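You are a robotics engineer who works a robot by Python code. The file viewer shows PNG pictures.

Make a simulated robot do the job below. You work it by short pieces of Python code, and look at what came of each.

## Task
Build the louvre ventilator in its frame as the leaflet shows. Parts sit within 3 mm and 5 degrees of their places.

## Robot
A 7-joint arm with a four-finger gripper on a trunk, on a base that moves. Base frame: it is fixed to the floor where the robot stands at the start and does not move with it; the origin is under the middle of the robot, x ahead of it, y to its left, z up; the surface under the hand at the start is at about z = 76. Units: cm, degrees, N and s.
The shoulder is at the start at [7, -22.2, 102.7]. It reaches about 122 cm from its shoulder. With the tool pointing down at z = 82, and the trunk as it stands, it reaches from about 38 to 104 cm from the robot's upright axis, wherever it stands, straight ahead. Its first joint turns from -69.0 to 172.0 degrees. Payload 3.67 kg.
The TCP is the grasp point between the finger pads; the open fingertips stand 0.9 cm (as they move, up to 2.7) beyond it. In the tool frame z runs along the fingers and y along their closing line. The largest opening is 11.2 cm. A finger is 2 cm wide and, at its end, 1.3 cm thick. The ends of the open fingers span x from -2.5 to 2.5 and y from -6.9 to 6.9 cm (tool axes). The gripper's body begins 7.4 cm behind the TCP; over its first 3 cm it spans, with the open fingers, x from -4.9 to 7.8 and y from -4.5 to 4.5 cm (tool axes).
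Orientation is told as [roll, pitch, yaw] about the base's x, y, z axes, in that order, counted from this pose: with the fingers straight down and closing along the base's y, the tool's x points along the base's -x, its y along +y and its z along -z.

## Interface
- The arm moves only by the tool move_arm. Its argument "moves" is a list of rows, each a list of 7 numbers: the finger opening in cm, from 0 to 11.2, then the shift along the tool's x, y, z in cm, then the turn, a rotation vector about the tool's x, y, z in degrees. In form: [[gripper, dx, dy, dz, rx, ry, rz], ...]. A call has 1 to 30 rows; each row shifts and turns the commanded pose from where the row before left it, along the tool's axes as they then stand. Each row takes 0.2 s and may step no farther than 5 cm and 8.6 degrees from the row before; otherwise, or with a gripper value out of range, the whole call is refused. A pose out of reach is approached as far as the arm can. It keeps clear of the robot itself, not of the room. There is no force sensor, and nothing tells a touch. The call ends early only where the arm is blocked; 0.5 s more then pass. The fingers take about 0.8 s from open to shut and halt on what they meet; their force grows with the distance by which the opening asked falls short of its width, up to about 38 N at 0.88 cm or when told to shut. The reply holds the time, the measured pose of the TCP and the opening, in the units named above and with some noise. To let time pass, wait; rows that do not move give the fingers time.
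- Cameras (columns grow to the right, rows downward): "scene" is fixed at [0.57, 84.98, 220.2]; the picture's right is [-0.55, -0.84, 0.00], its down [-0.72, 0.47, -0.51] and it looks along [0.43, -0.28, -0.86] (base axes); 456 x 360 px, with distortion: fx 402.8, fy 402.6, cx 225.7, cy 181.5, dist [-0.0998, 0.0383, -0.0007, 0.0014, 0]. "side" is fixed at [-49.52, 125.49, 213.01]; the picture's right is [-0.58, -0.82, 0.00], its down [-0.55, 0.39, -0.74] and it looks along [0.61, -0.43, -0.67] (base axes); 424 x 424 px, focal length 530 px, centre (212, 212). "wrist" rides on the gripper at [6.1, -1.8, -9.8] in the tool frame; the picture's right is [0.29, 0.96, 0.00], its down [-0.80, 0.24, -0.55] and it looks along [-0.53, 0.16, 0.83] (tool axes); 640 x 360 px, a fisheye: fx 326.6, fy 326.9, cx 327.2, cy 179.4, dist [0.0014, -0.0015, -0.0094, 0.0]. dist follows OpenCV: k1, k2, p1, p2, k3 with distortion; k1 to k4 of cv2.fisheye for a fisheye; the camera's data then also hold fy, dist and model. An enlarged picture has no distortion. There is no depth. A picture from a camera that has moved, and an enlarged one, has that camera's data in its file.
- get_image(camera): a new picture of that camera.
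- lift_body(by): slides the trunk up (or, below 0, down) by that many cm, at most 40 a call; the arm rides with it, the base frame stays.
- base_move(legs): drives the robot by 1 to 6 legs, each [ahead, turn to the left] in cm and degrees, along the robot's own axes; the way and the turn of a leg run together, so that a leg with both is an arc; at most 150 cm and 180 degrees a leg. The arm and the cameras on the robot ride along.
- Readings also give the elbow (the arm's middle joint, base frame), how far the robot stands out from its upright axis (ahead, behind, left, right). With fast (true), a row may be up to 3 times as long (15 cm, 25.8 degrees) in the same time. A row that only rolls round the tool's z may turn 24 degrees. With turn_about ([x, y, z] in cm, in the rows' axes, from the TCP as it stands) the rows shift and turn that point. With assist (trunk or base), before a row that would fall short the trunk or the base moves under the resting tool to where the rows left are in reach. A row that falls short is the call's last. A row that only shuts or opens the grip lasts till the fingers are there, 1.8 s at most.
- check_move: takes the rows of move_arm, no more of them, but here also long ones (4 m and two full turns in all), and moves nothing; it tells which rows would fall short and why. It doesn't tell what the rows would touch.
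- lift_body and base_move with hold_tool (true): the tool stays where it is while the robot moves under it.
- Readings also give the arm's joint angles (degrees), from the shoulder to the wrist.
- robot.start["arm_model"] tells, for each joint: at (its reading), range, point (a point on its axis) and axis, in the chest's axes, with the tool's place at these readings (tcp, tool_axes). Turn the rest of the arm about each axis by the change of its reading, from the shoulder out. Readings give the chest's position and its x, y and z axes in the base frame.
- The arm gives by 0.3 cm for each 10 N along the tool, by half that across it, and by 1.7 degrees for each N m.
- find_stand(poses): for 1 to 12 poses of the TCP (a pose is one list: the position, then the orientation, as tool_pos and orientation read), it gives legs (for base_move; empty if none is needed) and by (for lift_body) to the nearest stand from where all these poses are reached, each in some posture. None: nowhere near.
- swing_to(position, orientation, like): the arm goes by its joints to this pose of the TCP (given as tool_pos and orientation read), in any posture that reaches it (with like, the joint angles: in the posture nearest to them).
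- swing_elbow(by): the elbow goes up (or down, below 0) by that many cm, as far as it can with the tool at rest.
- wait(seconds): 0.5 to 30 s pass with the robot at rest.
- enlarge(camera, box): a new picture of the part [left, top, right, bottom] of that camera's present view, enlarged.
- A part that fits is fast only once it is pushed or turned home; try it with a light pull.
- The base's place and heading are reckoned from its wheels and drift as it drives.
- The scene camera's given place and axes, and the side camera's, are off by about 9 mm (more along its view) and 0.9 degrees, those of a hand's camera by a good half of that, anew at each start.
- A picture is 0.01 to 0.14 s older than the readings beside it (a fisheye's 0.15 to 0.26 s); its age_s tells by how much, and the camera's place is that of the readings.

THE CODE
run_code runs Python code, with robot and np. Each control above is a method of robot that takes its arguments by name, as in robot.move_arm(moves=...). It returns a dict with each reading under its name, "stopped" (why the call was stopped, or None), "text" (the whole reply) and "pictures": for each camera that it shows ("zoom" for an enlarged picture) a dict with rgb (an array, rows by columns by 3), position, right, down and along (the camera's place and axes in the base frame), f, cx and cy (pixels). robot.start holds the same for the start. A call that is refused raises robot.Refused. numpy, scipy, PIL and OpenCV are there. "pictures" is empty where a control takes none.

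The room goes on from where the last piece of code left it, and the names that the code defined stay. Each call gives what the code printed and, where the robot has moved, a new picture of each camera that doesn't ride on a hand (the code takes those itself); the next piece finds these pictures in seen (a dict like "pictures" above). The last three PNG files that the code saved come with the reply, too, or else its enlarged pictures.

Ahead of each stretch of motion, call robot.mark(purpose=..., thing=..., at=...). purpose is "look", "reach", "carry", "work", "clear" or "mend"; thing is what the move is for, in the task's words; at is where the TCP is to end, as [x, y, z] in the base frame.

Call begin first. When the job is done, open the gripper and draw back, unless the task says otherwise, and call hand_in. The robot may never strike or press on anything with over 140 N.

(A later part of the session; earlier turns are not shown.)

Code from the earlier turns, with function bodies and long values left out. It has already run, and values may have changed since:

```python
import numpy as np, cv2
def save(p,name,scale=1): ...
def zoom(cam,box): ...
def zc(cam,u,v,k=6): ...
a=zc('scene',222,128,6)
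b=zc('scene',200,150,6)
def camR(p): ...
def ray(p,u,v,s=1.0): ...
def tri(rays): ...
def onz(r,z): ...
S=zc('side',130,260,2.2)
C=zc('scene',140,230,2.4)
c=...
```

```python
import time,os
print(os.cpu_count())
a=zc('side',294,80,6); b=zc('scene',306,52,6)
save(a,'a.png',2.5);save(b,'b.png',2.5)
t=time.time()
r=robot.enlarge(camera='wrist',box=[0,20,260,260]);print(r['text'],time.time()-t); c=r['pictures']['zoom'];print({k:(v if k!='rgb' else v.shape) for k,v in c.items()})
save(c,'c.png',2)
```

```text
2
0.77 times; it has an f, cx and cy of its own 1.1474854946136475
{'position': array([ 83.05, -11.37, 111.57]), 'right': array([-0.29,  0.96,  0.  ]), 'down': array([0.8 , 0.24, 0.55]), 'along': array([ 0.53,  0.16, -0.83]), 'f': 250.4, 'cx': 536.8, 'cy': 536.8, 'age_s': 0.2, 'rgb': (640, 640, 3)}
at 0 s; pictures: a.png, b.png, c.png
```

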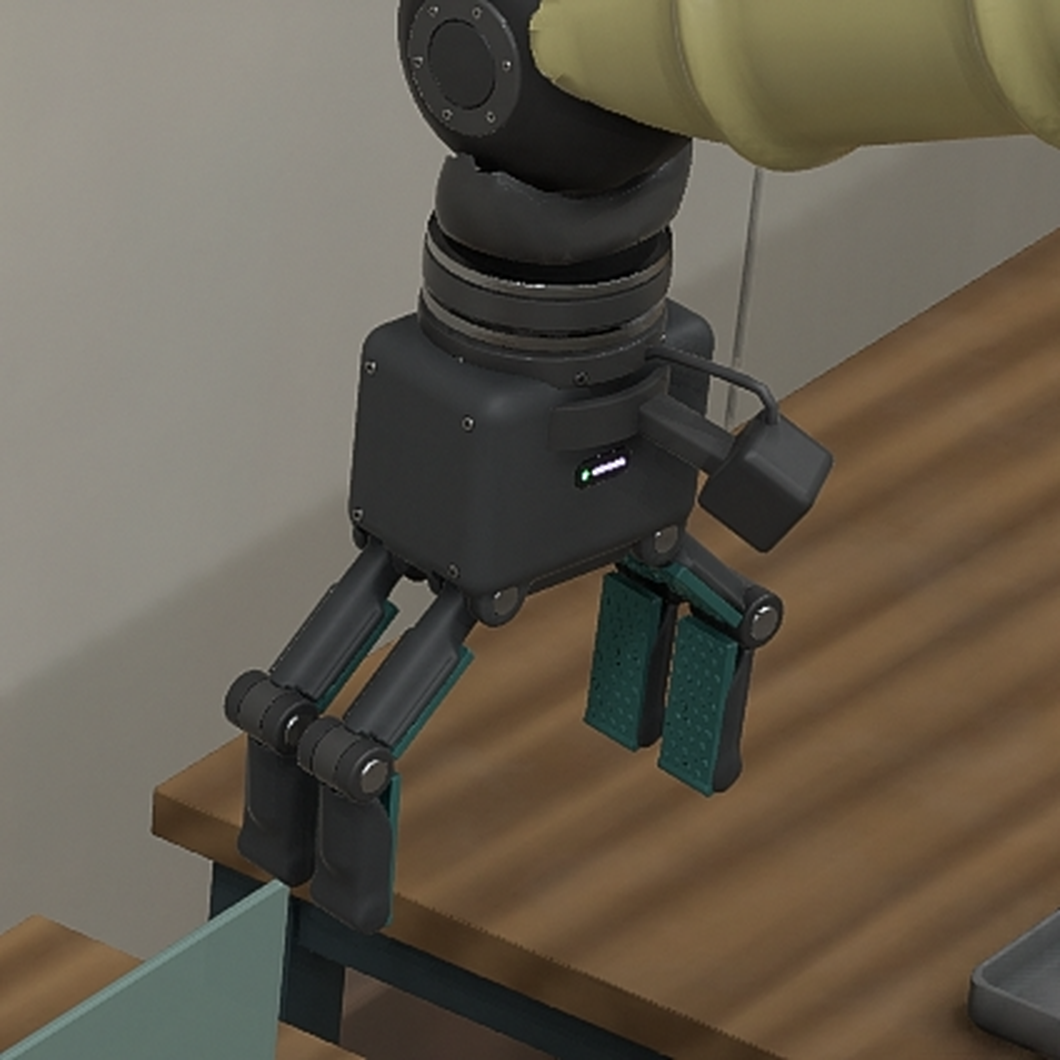

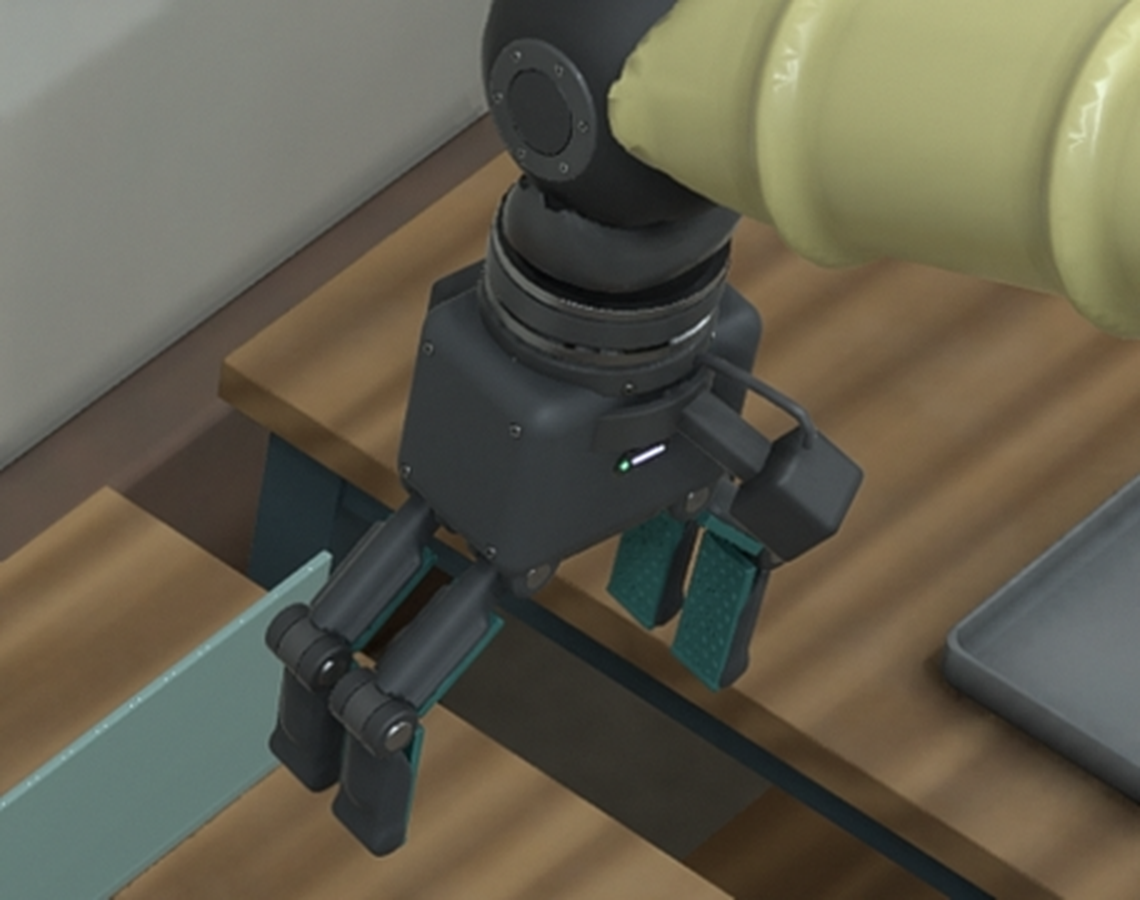

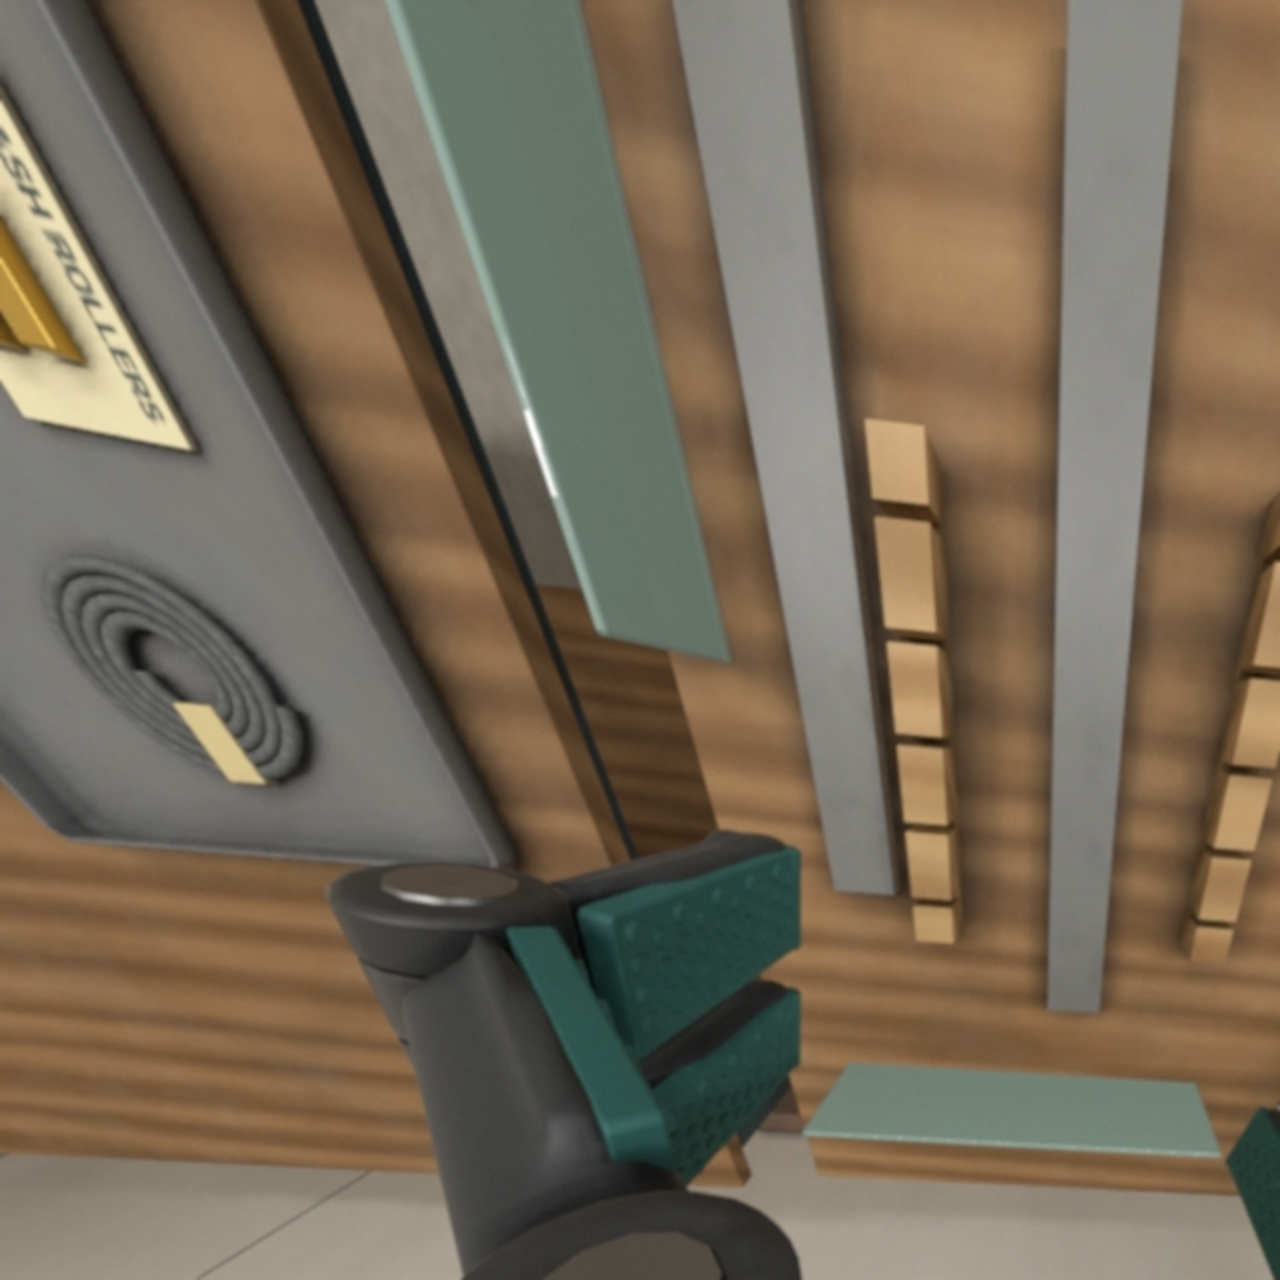

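```python
np.set_printoptions(precision=4,suppress=True,linewidth=160)
for i in range(4):
    r=robot.get_image(camera='wrist'); w=r['pictures']['wrist']
    print(r.keys() if i==0 else '',r.get('tool_pos'),r.get('orientation'),w['position'],w['right'],w['down'],w['along'])
print(r['text'])
r=robot.enlarge(camera='wrist',box=[270,10,470,210]);print(r['text']); c=r['pictures']['zoom'];print({k:(v if k!='rgb' else v.shape) for k,v in c.items()})
save(c,'a.png',1.6)
r=robot.enlarge(camera='wrist',box=[440,0,640,200]);print(r['text']); c=r['pictures']['zoom'];print({k:(v if k!='rgb' else v.shape) for k,v in c.items()})
save(c,'b.png',1.6)
r=robot.enlarge(camera='wrist',box=[120,30,220,130]);print(r['text']); c=r['pictures']['zoom'];print({k:(v if k!='rgb' else v.shape) for k,v in c.items()})
save(c,'c.png',1.6)
```

```text
dict_keys(['stopped', 'text', 'taken', 'pictures']) None None [ 83.05 -11.37 111.57] [-0.2882  0.9575  0.0013] [0.7968 0.2391 0.5549] [ 0.5311  0.161  -0.8319]
 None None [ 83.05 -11.37 111.57] [-0.2882  0.9575  0.0013] [0.7968 0.2391 0.5549] [ 0.5311  0.161  -0.8319]
 None None [ 83.05 -11.37 111.57] [-0.2882  0.9575  0.0013] [0.7968 0.2391 0.5549] [ 0.5311  0.161  -0.8319]
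 None None [ 83.05 -11.37 111.57] [-0.2882  0.9575  0.0013] [0.7968 0.2391 0.5549] [ 0.5311  0.161  -0.8319]
taken
2.73 times; it has an f, cx and cy of its own
{'position': array([ 83.05, -11.37, 111.57]), 'right': array([-0.2882,  0.9575,  0.0013]), 'down': array([0.7968, 0.2391, 0.5549]), 'along': array([ 0.5311,  0.161 , -0.8319]), 'f': 893.1, 'cx': 174.8, 'cy': 550.0, 'age_s': 0.2, 'rgb': (640, 640, 3)}
0.87 times; it has an f, cx and cy of its own
{'position': array([ 83.05, -11.37, 111.57]), 'right': array([-0.2882,  0.9575,  0.0013]), 'down': array([0.7968, 0.2391, 0.5549]), 'along': array([ 0.5311,  0.161 , -0.8319]), 'f': 285.7, 'cx': 27.0, 'cy': 612.6, 'age_s': 0.2, 'rgb': (640, 640, 3)}
4.22 times; it has an f, cx and cy of its own
{'position': array([ 83.05, -11.37, 111.57]), 'right': array([-0.2882,  0.9575,  0.0013]), 'down': array([0.7968, 0.2391, 0.5549]), 'along': array([ 0.5311,  0.161 , -0.8319]), 'f': 1377.4, 'cx': 1112.4, 'cy': 829.7, 'age_s': 0.2, 'rgb': (640, 640, 3)}
at 0 s; pictures: a.png, b.png, c.png
```

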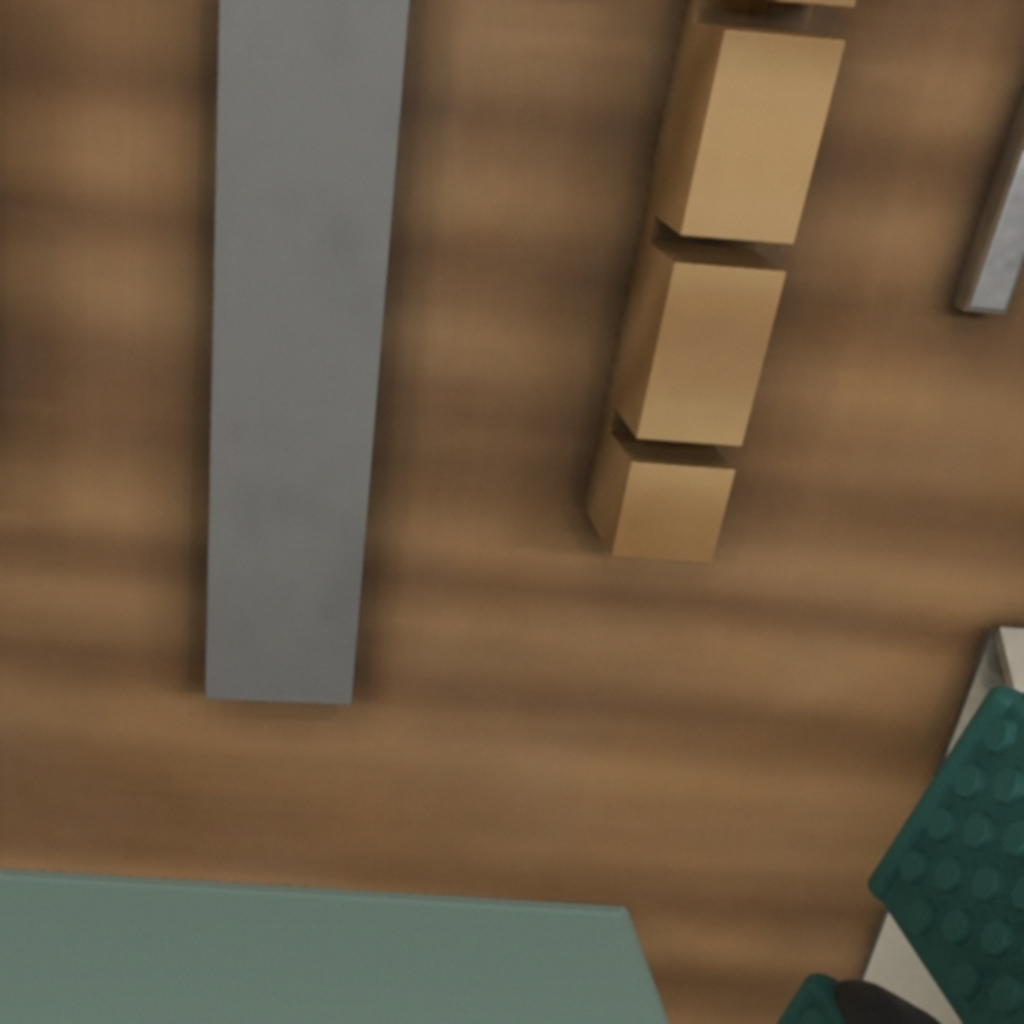

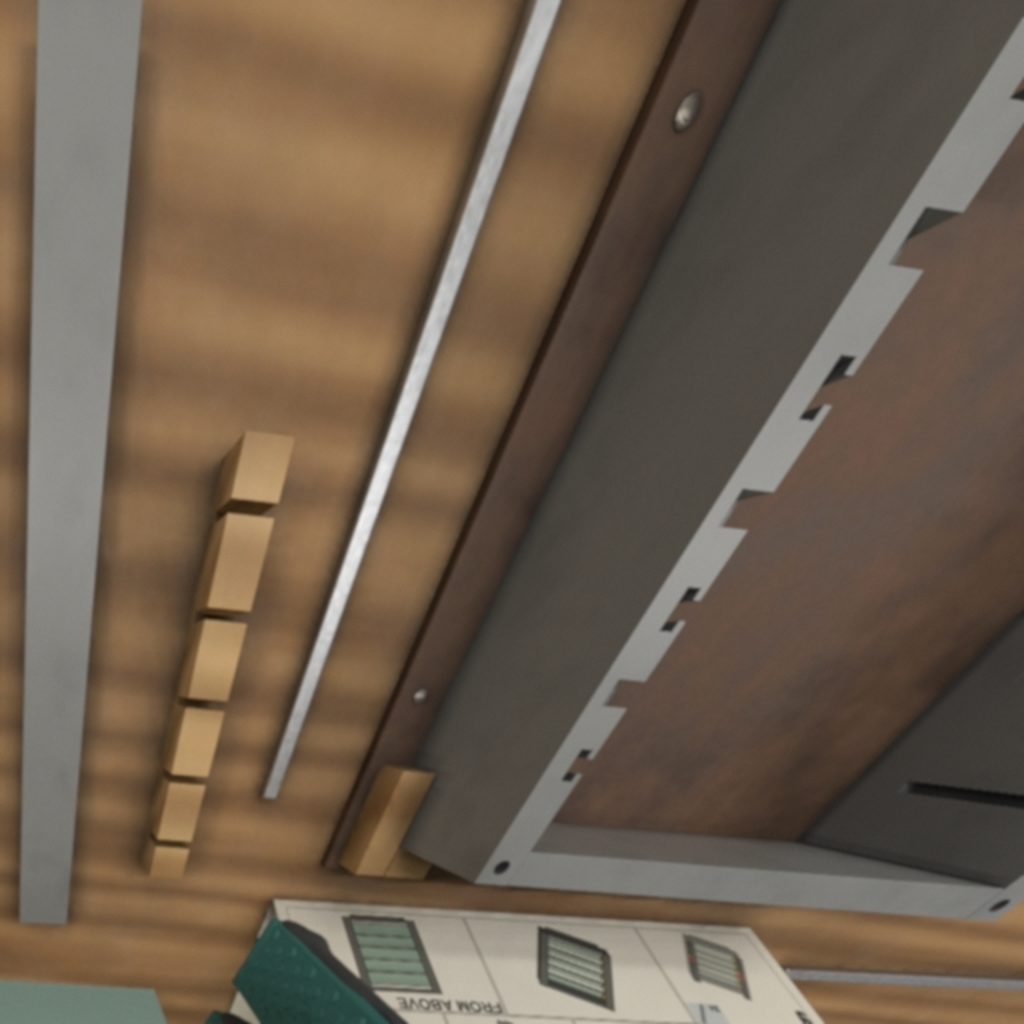

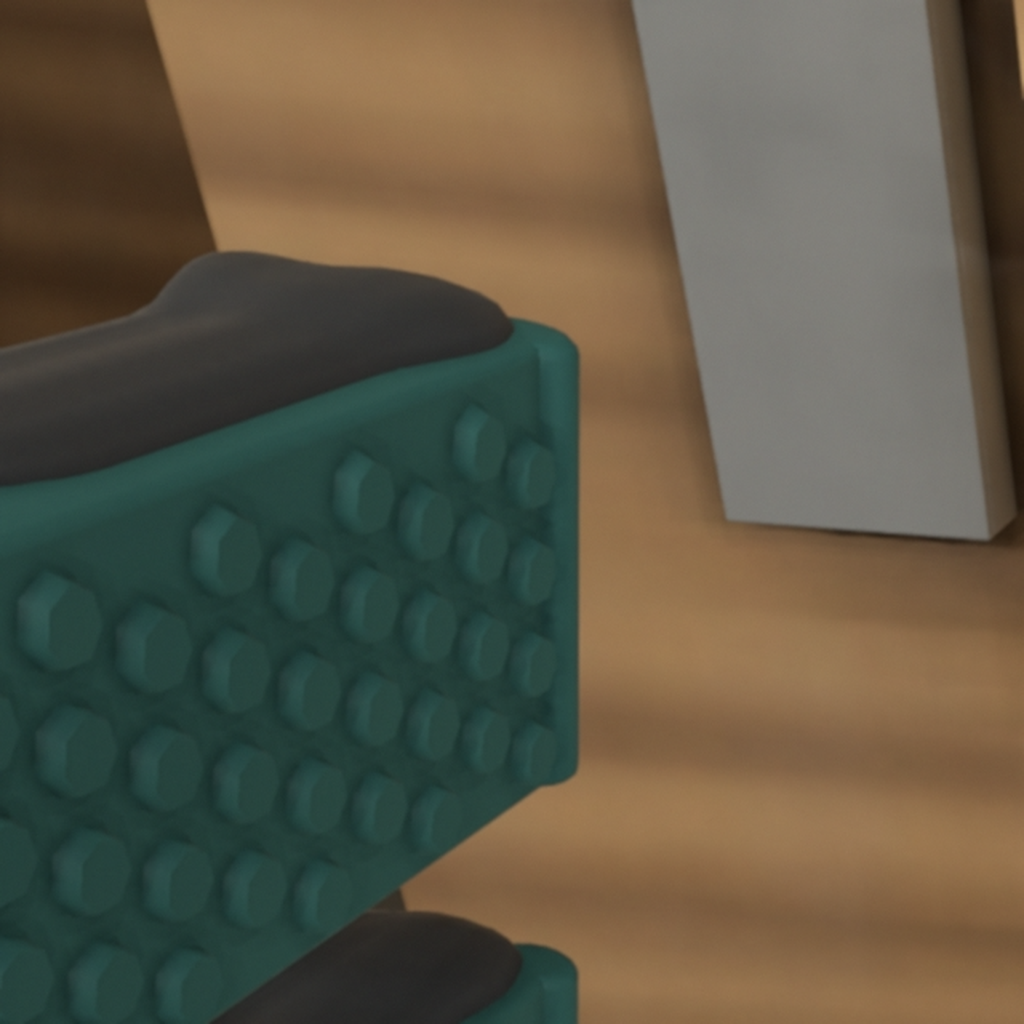

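```python
lib=r'''
import numpy as np, cv2, pickle, time
from PIL import Image
from scipy.spatial.transform import Rotation as Rot
from scipy.optimize import least_squares
from scipy.ndimage import map_coordinates, gaussian_filter1d
def orth(R):
    U,S,Vt=np.linalg.svd(np.array(R,float)); return U@Vt
def T(R=None,t=None):
    M=np.eye(4)
    if R is not None: M[:3,:3]=R
    if t is not None: M[:3,3]=t
    return M
def rv(v): return Rot.from_rotvec(np.radians(v)).as_matrix()
def Rz(a): return rv([0,0,a])
def Ry(a): return rv([0,a,0])
def Rx(a): return rv([a,0,0])
def D6(p): return T(rv(p[3:6]),p[:3])
def toD6(M): return np.r_[M[:3,3],np.degrees(Rot.from_matrix(M[:3,:3]).as_rotvec())]
def inv(M): return T(M[:3,:3].T,-M[:3,:3].T@M[:3,3])
def ap(M,X): return np.asarray(X,float)@M[:3,:3].T+M[:3,3]
def picT(p): return T(orth(np.array([p['right'],p['down'],p['along']]).T),p['position'])
R0=np.diag([-1.,1,-1])
def poseT(pos,ori): return T(Rot.from_euler('xyz',ori,degrees=True).as_matrix()@R0,pos)
def Tpose(M): return np.r_[M[:3,3],Rot.from_matrix(M[:3,:3]@R0.T).as_euler('xyz',degrees=True)]
SIZE={'scene':(456,360),'side':(424,424),'wrist':(640,360)}
def fullpix(cam,n):
    x,y=n
    if cam=='side': return np.array([212+530*x,212+530*y])
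    if cam=='scene':
        r2=x*x+y*y; k=1-0.0998*r2+0.0383*r2*r2
        return np.array([225.7+402.8*(x*k+2*-0.0007*x*y+0.0014*(r2+2*x*x)),181.5+402.6*(y*k-0.0007*(r2+2*y*y)+2*0.0014*x*y)])
    r=np.hypot(x,y)+1e-9; th=np.arctan(r); td=th*(1+0.0014*th**2-0.0015*th**4-0.0094*th**6)
    return np.array([327.2+326.6*x*td/r,179.4+326.9*y*td/r])
class View:
    """tiles of one camera at one moment; normalised image coordinates"""
    def __init__(s,cam): s.cam=cam; s.tiles=[]; s.Tn=None
    def add(s,p):
        s.Tn=picT(p); s.tiles.append(dict(rgb=p['rgb'],f=float(p['f']),cx=float(p['cx']),cy=float(p['cy'])))
    def pick(s,n,margin=6):
        best=np.full(len(n),-1); sc=np.full(len(n),-1e9)
        for i,t in enumerate(s.tiles):
            H,W=t['rgb'].shape[:2]
            u=n[:,0]*t['f']+t['cx']; v=n[:,1]*t['f']+t['cy']
            m=np.minimum(np.minimum(u,W-u),np.minimum(v,H-v))
            q=np.where(m>margin,np.log(t['f'])*400+np.minimum(m,60),-1e10)
            k=q>sc; best[k]=i; sc[k]=q[k]
        return best
    def sample(s,i,n):
        t=s.tiles[i]
        u=(n[...,0]*t['f']+t['cx']-PO).astype(np.float32); v=(n[...,1]*t['f']+t['cy']-PO).astype(np.float32)
        return np.stack([map_coordinates(t['rgb'][...,c],[v,u],order=1,mode='nearest',output=np.float32) for c in range(3)],-1)
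    def render(s,n):
        sh=n.shape[:2]; nn=n.reshape(-1,2); b=s.pick(nn,1).reshape(sh); out=np.zeros(sh+(3,),np.uint8)
        for i in np.unique(b):
            if i<0: continue
            t=s.tiles[i]
            im=cv2.remap(t['rgb'],(n[...,0]*t['f']+t['cx']-PO).astype(np.float32),(n[...,1]*t['f']+t['cy']-PO).astype(np.float32),cv2.INTER_CUBIC,borderMode=cv2.BORDER_REPLICATE)
            out[b==i]=im[b==i]
        return out
PO=0.5
def proj(Tc,X):
    Y=ap(inv(Tc),X); return Y[...,:2]/np.maximum(Y[...,2:3],1e-3)
def nray(Tc,n):
    d=Tc[:3,:3]@np.r_[n,1.]; return Tc[:3,3],d/np.linalg.norm(d)
'''
open('lib1.py','w').write(lib); exec(lib)
def tile(V,box):
    p=robot.enlarge(camera=V.cam,box=[float(b) for b in box])['pictures']['zoom']; V.add(p); return p
Vs=View('scene');Vd=View('side');Vw=View('wrist')
for y in range(20,310,50):
    for x in range(55,390,64):
        if (x<140 and y<120) or (x>300 and y>210): continue
        tile(Vs,[x,y,x+76,y+60])
for y in range(40,330,60):
    for x in range(30,390,60):
        if (x<120 and y<150) or (x>320 and y>220) or (y<90 and not 200<x<330): continue
        tile(Vd,[x,y,x+70,y+70])
for y in range(0,260,80):
    for x in range(20,560,85):
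        tile(Vw,[x,y,x+105,y+105])
print(len(Vs.tiles),len(Vd.tiles),len(Vw.tiles),[int(t['f']) for t in Vw.tiles],[int(t['f']) for t in Vs.tiles])
pickle.dump([(v.cam,v.tiles,v.Tn) for v in (Vs,Vd,Vw)],open('v0.pkl','wb'))
# pixel convention test
A=View('side');tile(A,[180,150,340,310]);B=View('side');tile(B,[200,200,270,270])
g=np.stack(np.meshgrid(np.linspace(-10,55,390),np.linspace(-10,55,390)),-1)/530
a=A.render(g).mean(2).astype(np.float32);b=B.render(g).mean(2).astype(np.float32)
wm=np.eye(2,3,dtype=np.float32);print(cv2.findTransformECC(a,b,wm,cv2.MOTION_TRANSLATION)[1],A.tiles[0]['f'],A.tiles[0]['cx'],B.tiles[0]['f'],B.tiles[0]['cx'])
Image.fromarray(a.astype(np.uint8)).save('a.png')
```

```text
28 23 28 [635, 1153, 1504, 1658, 1503, 1149, 631, 839, 1364, 1762, 1912, 1759, 1361, 836, 867, 1393, 1783, 1928, 1781, 1389, 864, 676, 1195, 1570, 1717, 1570, 1191, 672] [2334, 2315, 2278, 2232, 2377, 2367, 2328, 2255, 2323, 2382, 2407, 2393, 2346, 2277, 2326, 2385, 2407, 2397, 2349, 2277, 2306, 2360, 2383, 2370, 2268, 2309, 2340, 2321]
[[ 1.      0.     -0.1388]
 [ 0.      1.      0.0317]] 1403.9 84.8 3208.9 72.7
at 0 s; pictures: a.png
```

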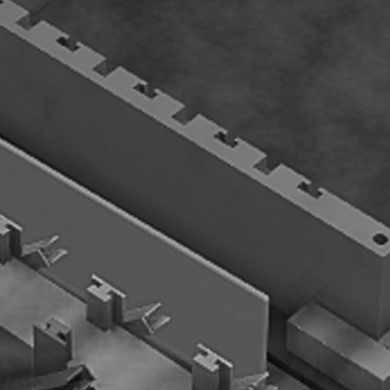

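```python
np.set_printoptions(precision=2,suppress=True,linewidth=160)
def N(p,u,v,s): return np.array([(u/s-p['cx'])/p['f'],(v/s-p['cy'])/p['f']])
obs=[]
def O(name,cam,p,uv,s): obs.append((name,cam,N(p,*uv,s),p['f']*s))
S=zc('side',256,205,2.6); C=zc('scene',258,182,2.6)
for n,s,c in [('hFR',(458,218),(542,85)),('hNR',(944,468),(966,410)),('hNL',(591,770),(616,749)),('hFL',(94,470),(189,374)),('E_tf',(53,588),(144,503)),('E_tn',(468,832),(502,806)),('incorner',(458,352),(537,187))]:
    O(n,'side',S,s,2.5);O(n,'scene',C,c,2.5)
S=zc('side',310,150,2.6);C=zc('scene',315,110,2.8)
for n,s,c in [('A_tl',(55,394),(106,316)),('A_tr',(319,229),(388,102)),('A_bl',(52,502),(102,405)),('B_tf',(647,345),(701,274)),('B_tn',(1031,509),(1064,513)),('B_bn',(1003,621),(1019,598)),('B_bf',(628,455),(671,367)),('c1_fl',(217,472),(264,375)),('c1_fr',(248,448),(301,348)),('c1_nr',(724,663),(741,644)),('c2_nr',(935,616),(954,597)),('c2_fr',(460,402),(511,298))]:
    O(n,'side',S,s,2.5);O(n,'scene',C,c,2.5)
O('r4_f','scene',C,(250,578),2.5);O('r4_n','scene',C,(628,872),2.5)
S=zc('side',130,260,2.2);C=zc('scene',140,230,2.4)
for n,s,c in [('C_tl',(76,368),(174,289)),('C_tr',(460,171),(549,56)),('D_tl',(233,342),(326,262)),('D_tr',(586,133),(674,16)),('D_bl',(255,437),(360,320)),('C_bl',(104,466),(217,348)),('r1_l',(281,548),(378,459)),('r1_r',(651,287),(738,160)),('r2_f',(644,496),(720,414)),('r2_n',(972,801),(1009,788)),('r3_f',(438,603),(524,532)),('r3_n',(834,869),(879,858))]:
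    O(n,'side',S,s,2.5);O(n,'scene',C,c,2.5)
W=zoom('wrist',[440,0,640,200])
for n,w in [('hFR',(502,867)),('hFL',(1000,906)),('r4_f',(270,797))]: O(n,'wrist',W,w,1.6)
W=zoom('wrist',[0,20,260,260])
for n,w in [('A_tr',(807,1133)),('A_tl',(1218,1153)),('A_bl',(1196,1084)),('B_tf',(600,632)),('B_bf',(730,661)),('c2_fr',(834,891)),('c1_fr',(1048,1010)),('c1_fl',(1101,1011))]: O(n,'wrist',W,w,2)
Tn={'scene':Vs.Tn,'side':Vd.Tn,'wrist':Vw.Tn}
names=sorted({o[0] for o in obs})
X0={}
for n in names:
    rs=[nray(Tn[o[1]],o[2]) for o in obs if o[0]==n]
    X0[n]=tri(rs)[0] if len(rs)>1 else onz(rs[0],77)
groups=[['hFR','hNR','hNL','hFL'],[n for n in names if n[1:3]=='_t'],[n for n in names if n[1:3]=='_b'],[n for n in names if n[0]=='r'],[n for n in names if n[0]=='c']]
def res(x):
    Tc={c:Tn[c]@D6(x[6*i:6*i+6]) for i,c in enumerate(Tn)}
    X=dict(zip(names,x[18:].reshape(-1,3)))
    r=[(proj(Tc[c],X[n])-m)*f/2.0 for n,c,m,f in obs]
    r.append(x[:12]/np.tile([.5,.5,.8,.5,.5,.5],2)); r.append(x[12:18]/.3)
    for g in groups:
        z=np.array([X[n][2] for n in g]); r.append((z-z.mean())/0.05)
    return np.concatenate(r)
sol=least_squares(res,np.r_[np.zeros(18),np.concatenate([X0[n] for n in names])],loss='soft_l1')
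print(sol.x[:18].reshape(3,6),np.sqrt(np.mean(sol.fun**2)))
XP=dict(zip(names,sol.x[18:].reshape(-1,3)))
for n in names: print(n,XP[n])
cal0=sol.x[:18].copy()
```

```text
[[ 0.2  -0.46 -1.53 -0.13 -0.2  -0.43]
 [-0.18  0.56  0.8   0.19 -0.28  0.47]
 [ 0.02 -0.01 -0.01 -0.06  0.25  0.24]] 0.3764572884642648
A_bl [103.53   5.91  76.53]
A_tl [103.66   5.84  85.19]
A_tr [109.69 -22.24  85.2 ]
B_bf [ 84.91 -29.9   76.51]
B_bn [ 56.7  -36.05  76.52]
B_tf [ 85.01 -30.17  85.2 ]
B_tn [ 56.8 -36.1  85.2]
C_bl [91.66 97.08 76.52]
C_tl [91.74 97.04 85.2 ]
C_tr [94.88 68.38 85.19]
D_bl [88.36 87.97 76.52]
D_tl [88.22 87.93 85.19]
D_tr [93.27 59.5  85.2 ]
E_tf [71.62 54.49 85.2 ]
E_tn [43.75 47.37 85.2 ]
c1_fl [98.67 -4.39 77.71]
c1_fr [99.62 -8.1  77.7 ]
c1_nr [ 63.21 -17.04  77.7 ]
c2_fr [ 95.33 -23.66  77.69]
c2_nr [ 58.65 -31.5   77.7 ]
hFL [77.45 47.86 86.39]
hFR [84.23 16.62 86.41]
hNL [42.7 40.3 86.4]
hNR [49.53  9.07 86.4 ]
incorner [82.75 17.41 77.33]
r1_l [77.71 91.06 77.2 ]
r1_r [85.15 59.92 77.2 ]
r2_f [68.32 70.34 77.2 ]
r2_n [36.43 67.22 77.2 ]
r3_f [67.84 85.16 77.2 ]
r3_n [37.07 76.19 77.2 ]
r4_f [85.25  6.5  77.2 ]
r4_n [53.77  0.2  77.2 ]
at 0 s; pictures: 122_zoom.png, 123_zoom.png, 124_zoom.png
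```

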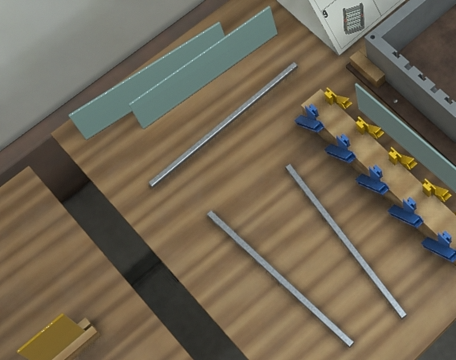

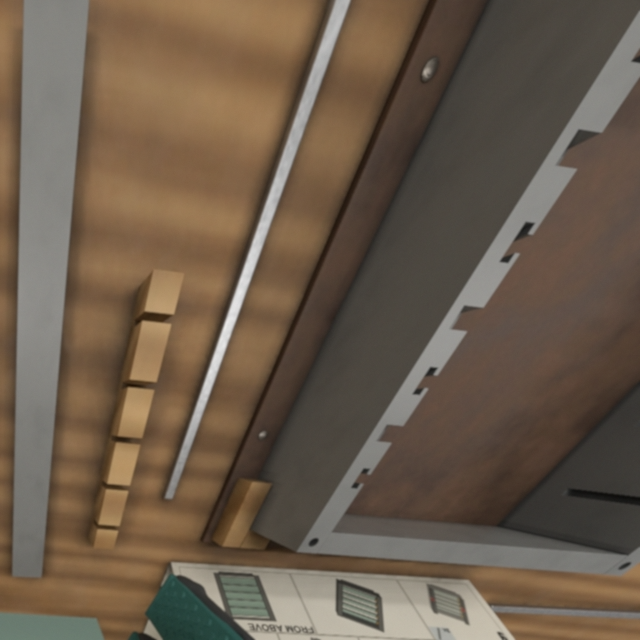

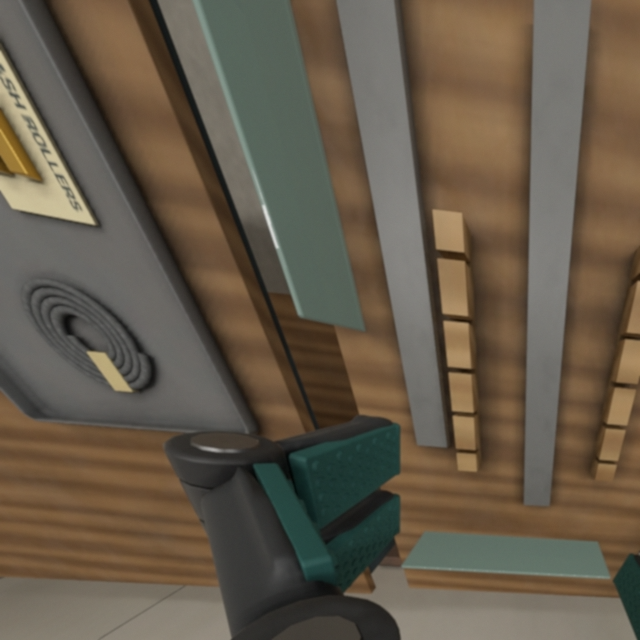

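```python
lib2=r'''
def grid_lines(im,x0,x1,y0,y1,ppc,step=1):
    im=np.ascontiguousarray(im)
    H,W=im.shape[:2]
    for x in np.arange(np.ceil(x0/step)*step,x1,step):
        u=int(round((x-x0)*ppc-0.5)); cv2.line(im,(u,0),(u,8),(255,255,0),1); cv2.line(im,(u,H-8),(u,H),(255,255,0),1)
        cv2.putText(im,'%g'%round(x,2),(u+2,20),0,0.4,(255,255,0),1)
    for y in np.arange(np.ceil(y0/step)*step,y1,step):
        v=int(round((y1-y)*ppc-0.5)); cv2.line(im,(0,v),(8,v),(255,255,0),1); cv2.line(im,(W-8,v),(W,v),(255,255,0),1)
        cv2.putText(im,'%g'%round(y,2),(10,v+4),0,0.4,(255,255,0),1)
    return im
def rect(V,Tc,Tp,x0,x1,y0,y1,ppc,gain=1.0,step=1):
    xs=x0+(np.arange(int((x1-x0)*ppc))+.5)/ppc; ys=y1-(np.arange(int((y1-y0)*ppc))+.5)/ppc
    g=np.stack(np.meshgrid(xs,ys),-1); g=np.concatenate([g,np.zeros_like(g[...,:1])],-1)
    im=V.render(proj(Tc,ap(Tp,g)))
    im=(255*np.clip(im/255.*gain,0,1)**0.8).astype(np.uint8)
    return grid_lines(im,x0,x1,y0,y1,ppc,step)
def look(V,Tc,X,half,size=700,segs=None,gain=1.0,pts=None,up=None):
    """virtual view centred on X, half = half-width in cm at X"""
    X=np.asarray(X,float); z=X-Tc[:3,3]; d=np.linalg.norm(z); z/=d
    dn=Tc[:3,1] if up is None else -np.asarray(up,float)
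    x=np.cross(dn,z); x/=np.linalg.norm(x); y=np.cross(z,x)
    Tv=T(np.c_[x,y,z],Tc[:3,3]); f=size/2*d/half
    a=(np.arange(size)+.5-size/2)/f
    g=np.stack(np.meshgrid(a,a),-1); g=np.concatenate([g,np.ones_like(g[...,:1])],-1)
    im=V.render(proj(Tc,ap(Tv,g)))
    im=np.ascontiguousarray((255*np.clip(im/255.*gain,0,1)**0.8).astype(np.uint8))
    def px(P): return (proj(Tv,P)*f+size/2-0.5)
    if segs is not None:
        for s in segs:
            q=px(np.array(s[:2]))
            if np.abs(q).max()>2e4: continue
            cv2.line(im,tuple(np.round(q[0]*16).astype(int).tolist()),tuple(np.round(q[1]*16).astype(int).tolist()),s[2] if len(s)>2 else (255,0,0),1,cv2.LINE_AA,4)
    if pts is not None:
        for q in px(np.array(pts)):
            if np.abs(q).max()<2e4: cv2.circle(im,tuple(np.round(q*16).astype(int).tolist()),20,(255,0,0),-1,cv2.LINE_AA,4)
    global LASTV
    LASTV=dict(Tv=Tv,f=f,size=size,Tc=Tc)
    return im
def vray(L,u,v):
    return nray(L['Tv'],np.array([u-L['size']/2,v-L['size']/2])/L['f'])
def out(name,ims,ax=1):
    if isinstance(ims,(list,tuple)):
        m=max(i.shape[1-ax] for i in ims)
        ims=np.concatenate([np.pad(i,[(0,m-i.shape[0]) if ax==1 else (0,0),(0,0) if ax==1 else (0,m-i.shape[1]),(0,0)]) for i in ims],ax)
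    Image.fromarray(ims).save(name)
'''
open('lib2.py','w').write(lib2); exec(lib2)
Tc={c:Tn[c]@D6(cal0[6*i:6*i+6]) for i,c in enumerate(Tn)}
TF=T(Rz(12.25),[63.48,28.46,86.4])
out('a.png',[rect(Vs,Tc['scene'],TF,-20,0,-18,-13,70,1.5),rect(Vd,Tc['side'],TF,-20,0,-18,-13,70,1.5),rect(Vs,Tc['scene'],TF,-20,0,13,18,70,1.5),rect(Vd,Tc['side'],TF,-20,0,13,18,70,1.5)],0)
out('b.png',[rect(Vs,Tc['scene'],TF,0,20,-18,-13,70,1.5),rect(Vd,Tc['side'],TF,0,20,-18,-13,70,1.5),rect(Vw,Tc['wrist'],TF,0,20,-18,-13,70,1.2),rect(Vd,Tc['side'],TF,0,20,13,18,70,1.5)],0)
```

```text
at 0 s; pictures: a.png, b.png
```

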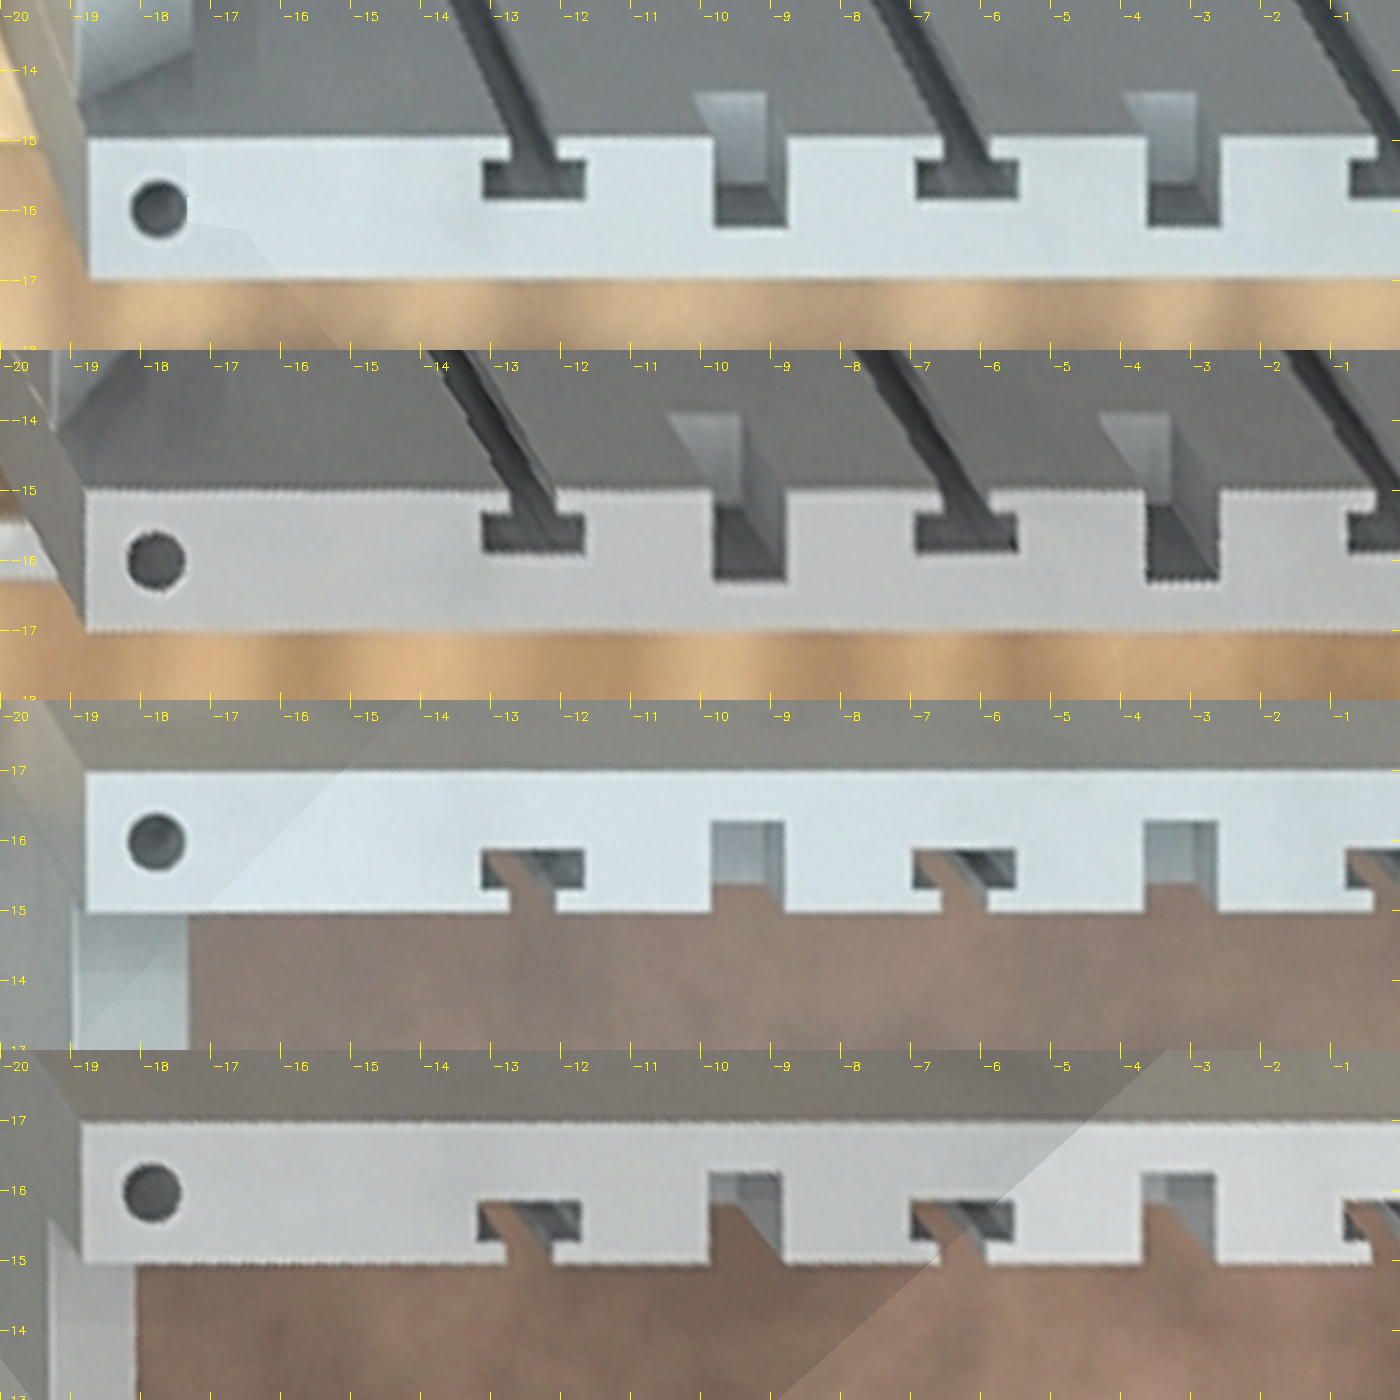

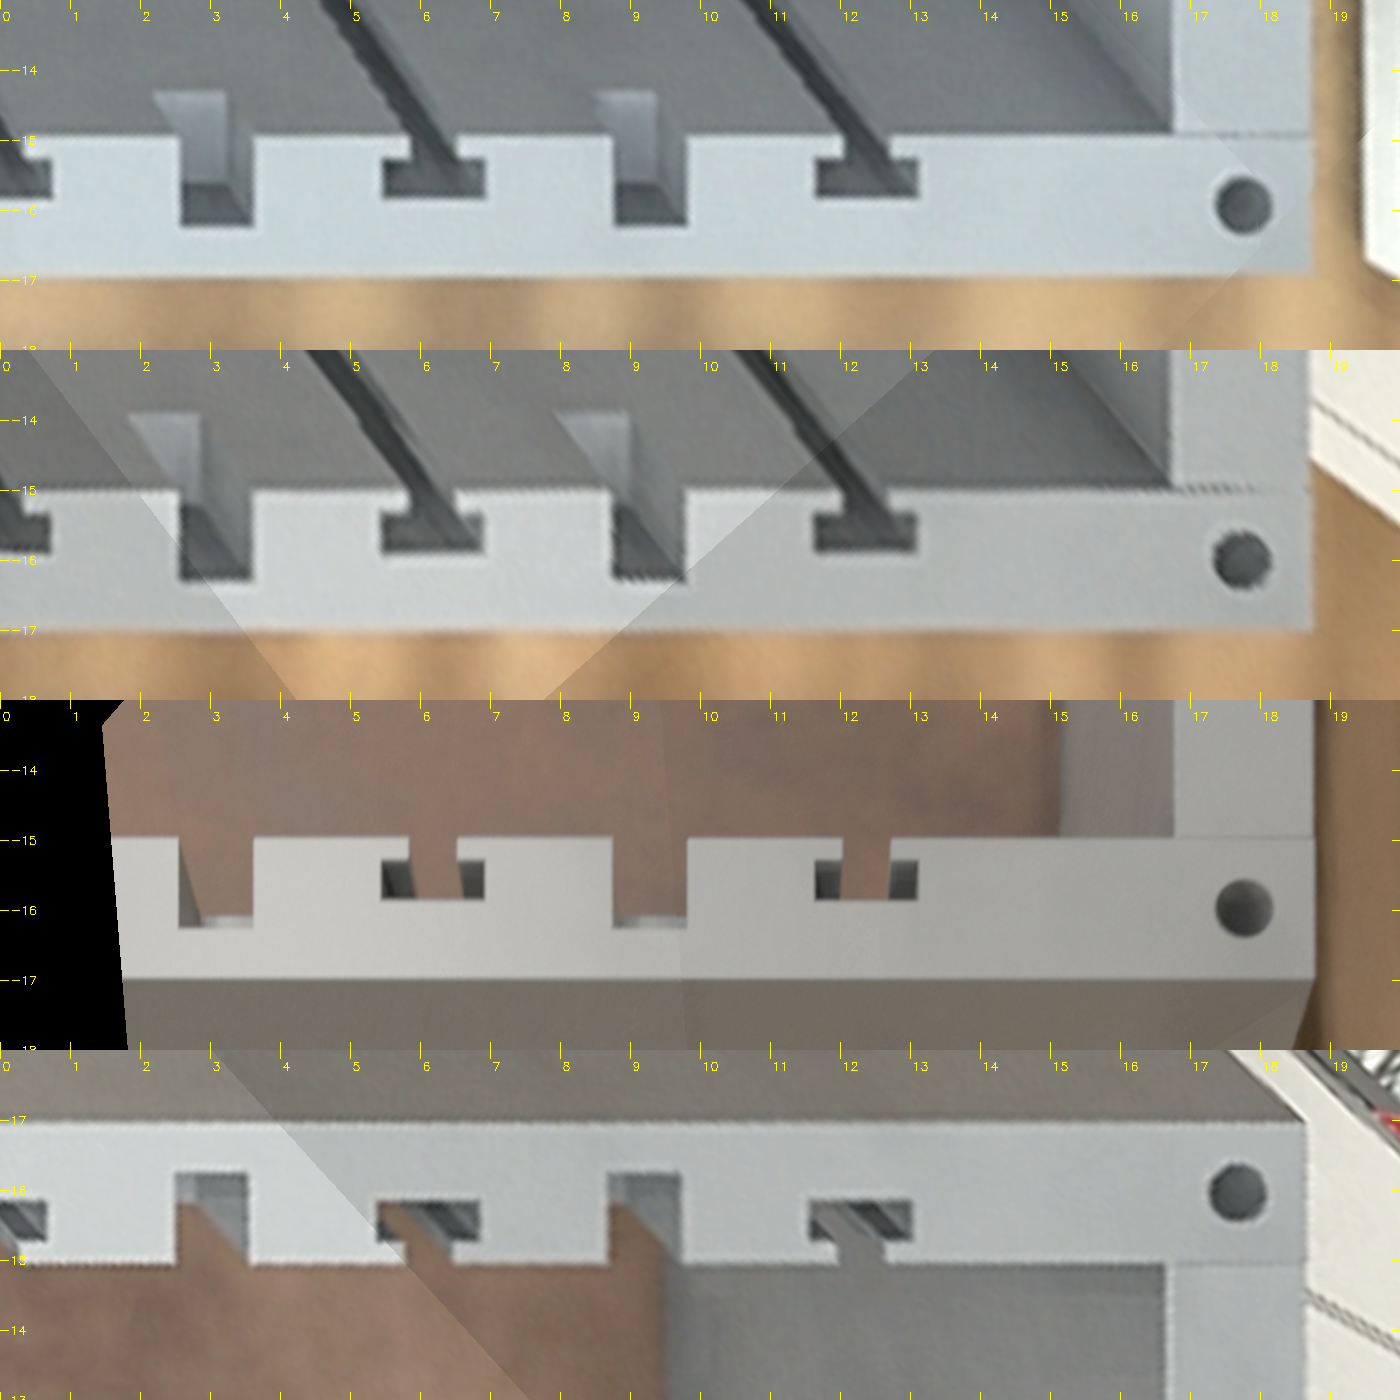

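```python
S=zc('side',220,268,6); C=zc('scene',225,245,6)
def tr(s,c): 
    X,e=tri([nray(Tc['side'],N(S,*s,2.5)),nray(Tc['scene'],N(C,*c,2.5))]); return X,round(e[0],3)
for n,s,c in [('blue plate top far',(608,527),(605,583)),('blue plate top near',(692,585),(677,652)),('yel head',(793,470),(772,529)),('rack top near L',(758,684),(731,733)),('rack top near R',(889,573),(856,604)),('rack bottom',(753,866),(727,798))]:
    print(n,*tr(s,c))
Xb=np.array([45.0,53.5,83]); Xy=np.array([46.,48.5,83.5])
a=look(Vd,Tc['side'],Xb,5,700,gain=1.8);La=LASTV;b=look(Vs,Tc['scene'],Xb,5,700,gain=1.5);Lb=LASTV
out('a.png',[a,b])
a=look(Vd,Tc['side'],Xy,5,700,gain=1.3);Lc=LASTV;b=look(Vs,Tc['scene'],Xy,5,700,gain=1.2);Ld=LASTV
out('b.png',[a,b])
```

```text
blue plate top far [42.5  57.05 84.64] 0.032
blue plate top near [40.13 56.55 84.62] 0.011
yel head [41.43 52.92 84.74] 0.048
rack top near L [38.18 56.24 83.04] 0.017
rack top near R [39.4  51.75 82.51] 0.021
rack bottom [38.68 55.83 76.25] 0.025
at 0 s; pictures: a.png, b.png
```

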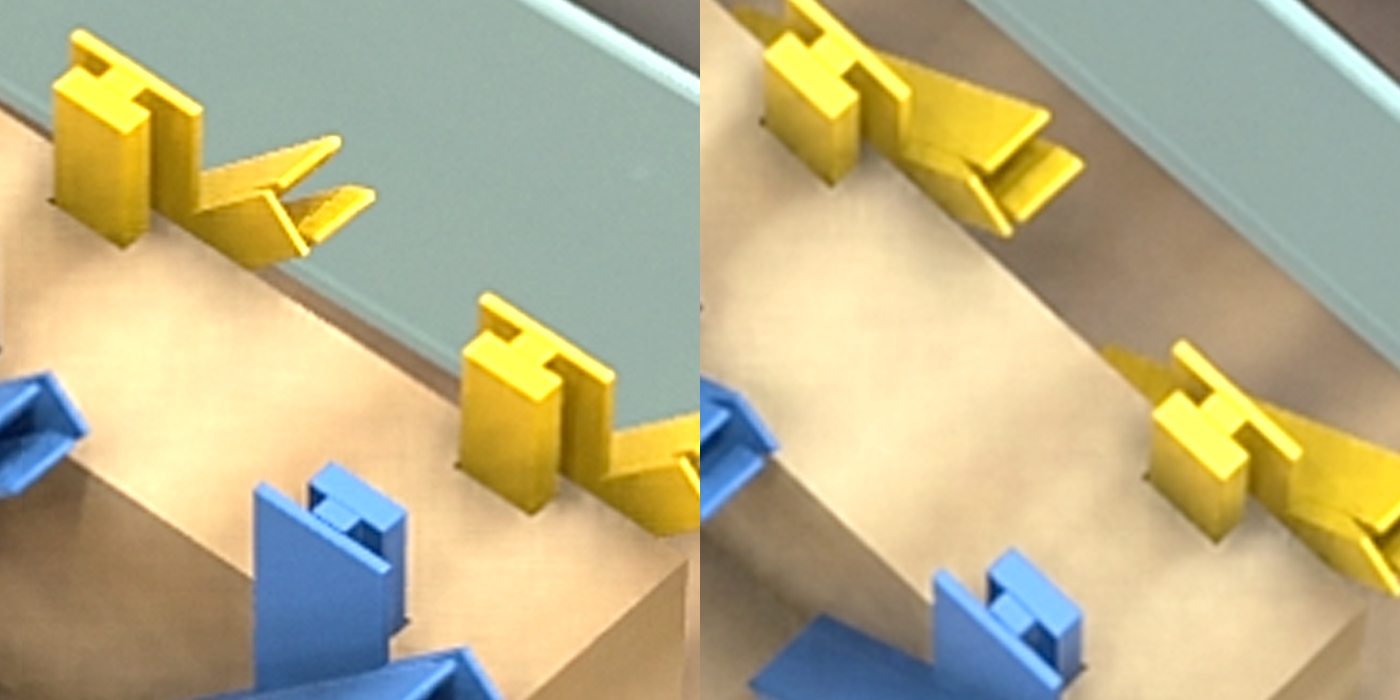

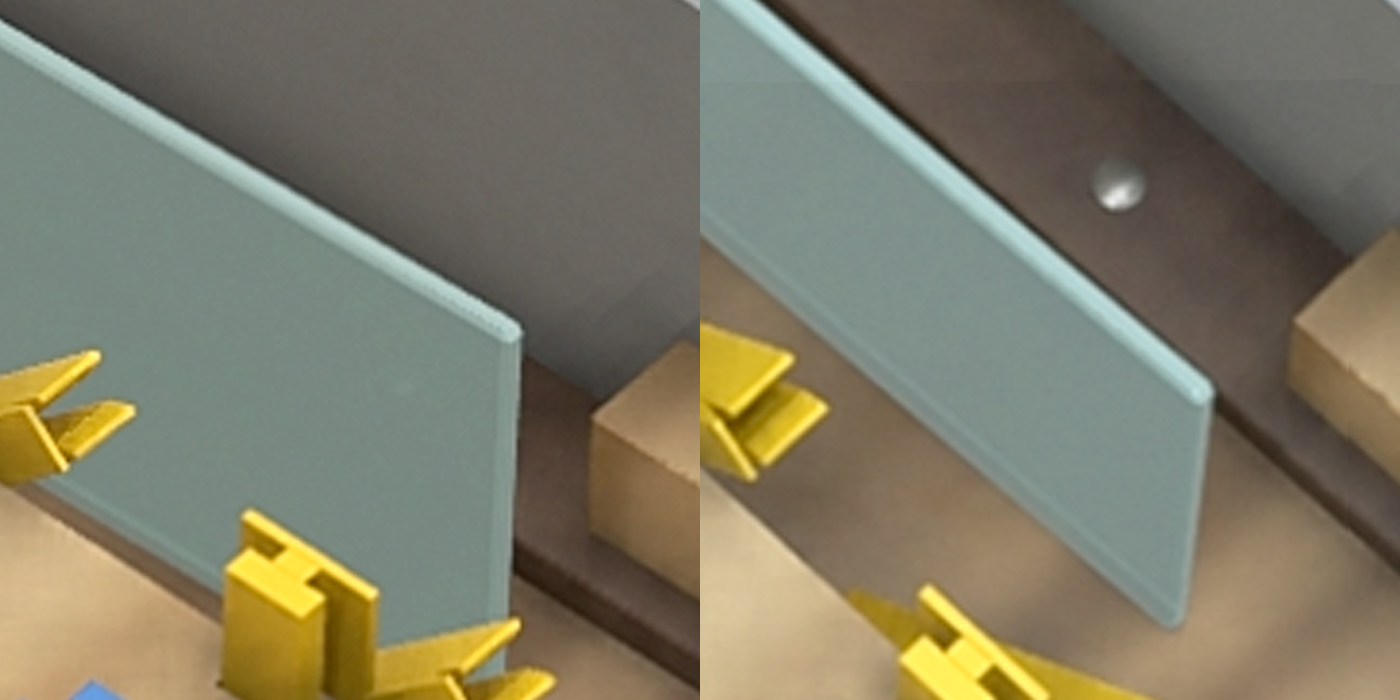

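```python
print(ap(inv(TF),[[42.5,57.05,84.64],[40.13,56.55,84.62],[41.43,52.92,84.74]]))
Tp=TF@T(None,[0,0,-1.75])
out('a.png',[rect(Vs,Tc['scene'],Tp,-19,-1,26,34,75,1.2),rect(Vd,Tc['side'],Tp,-19,-1,26,34,75,1.3)],0)
out('b.png',[rect(Vs,Tc['scene'],Tp,1,19,26,34,75,1.2),rect(Vd,Tc['side'],Tp,1,19,26,34,75,1.3)],0)
```

```text
[[-14.44  32.39  -1.76]
 [-16.86  32.4   -1.78]
 [-16.36  28.58  -1.66]]
at 0 s; pictures: a.png, b.png
```

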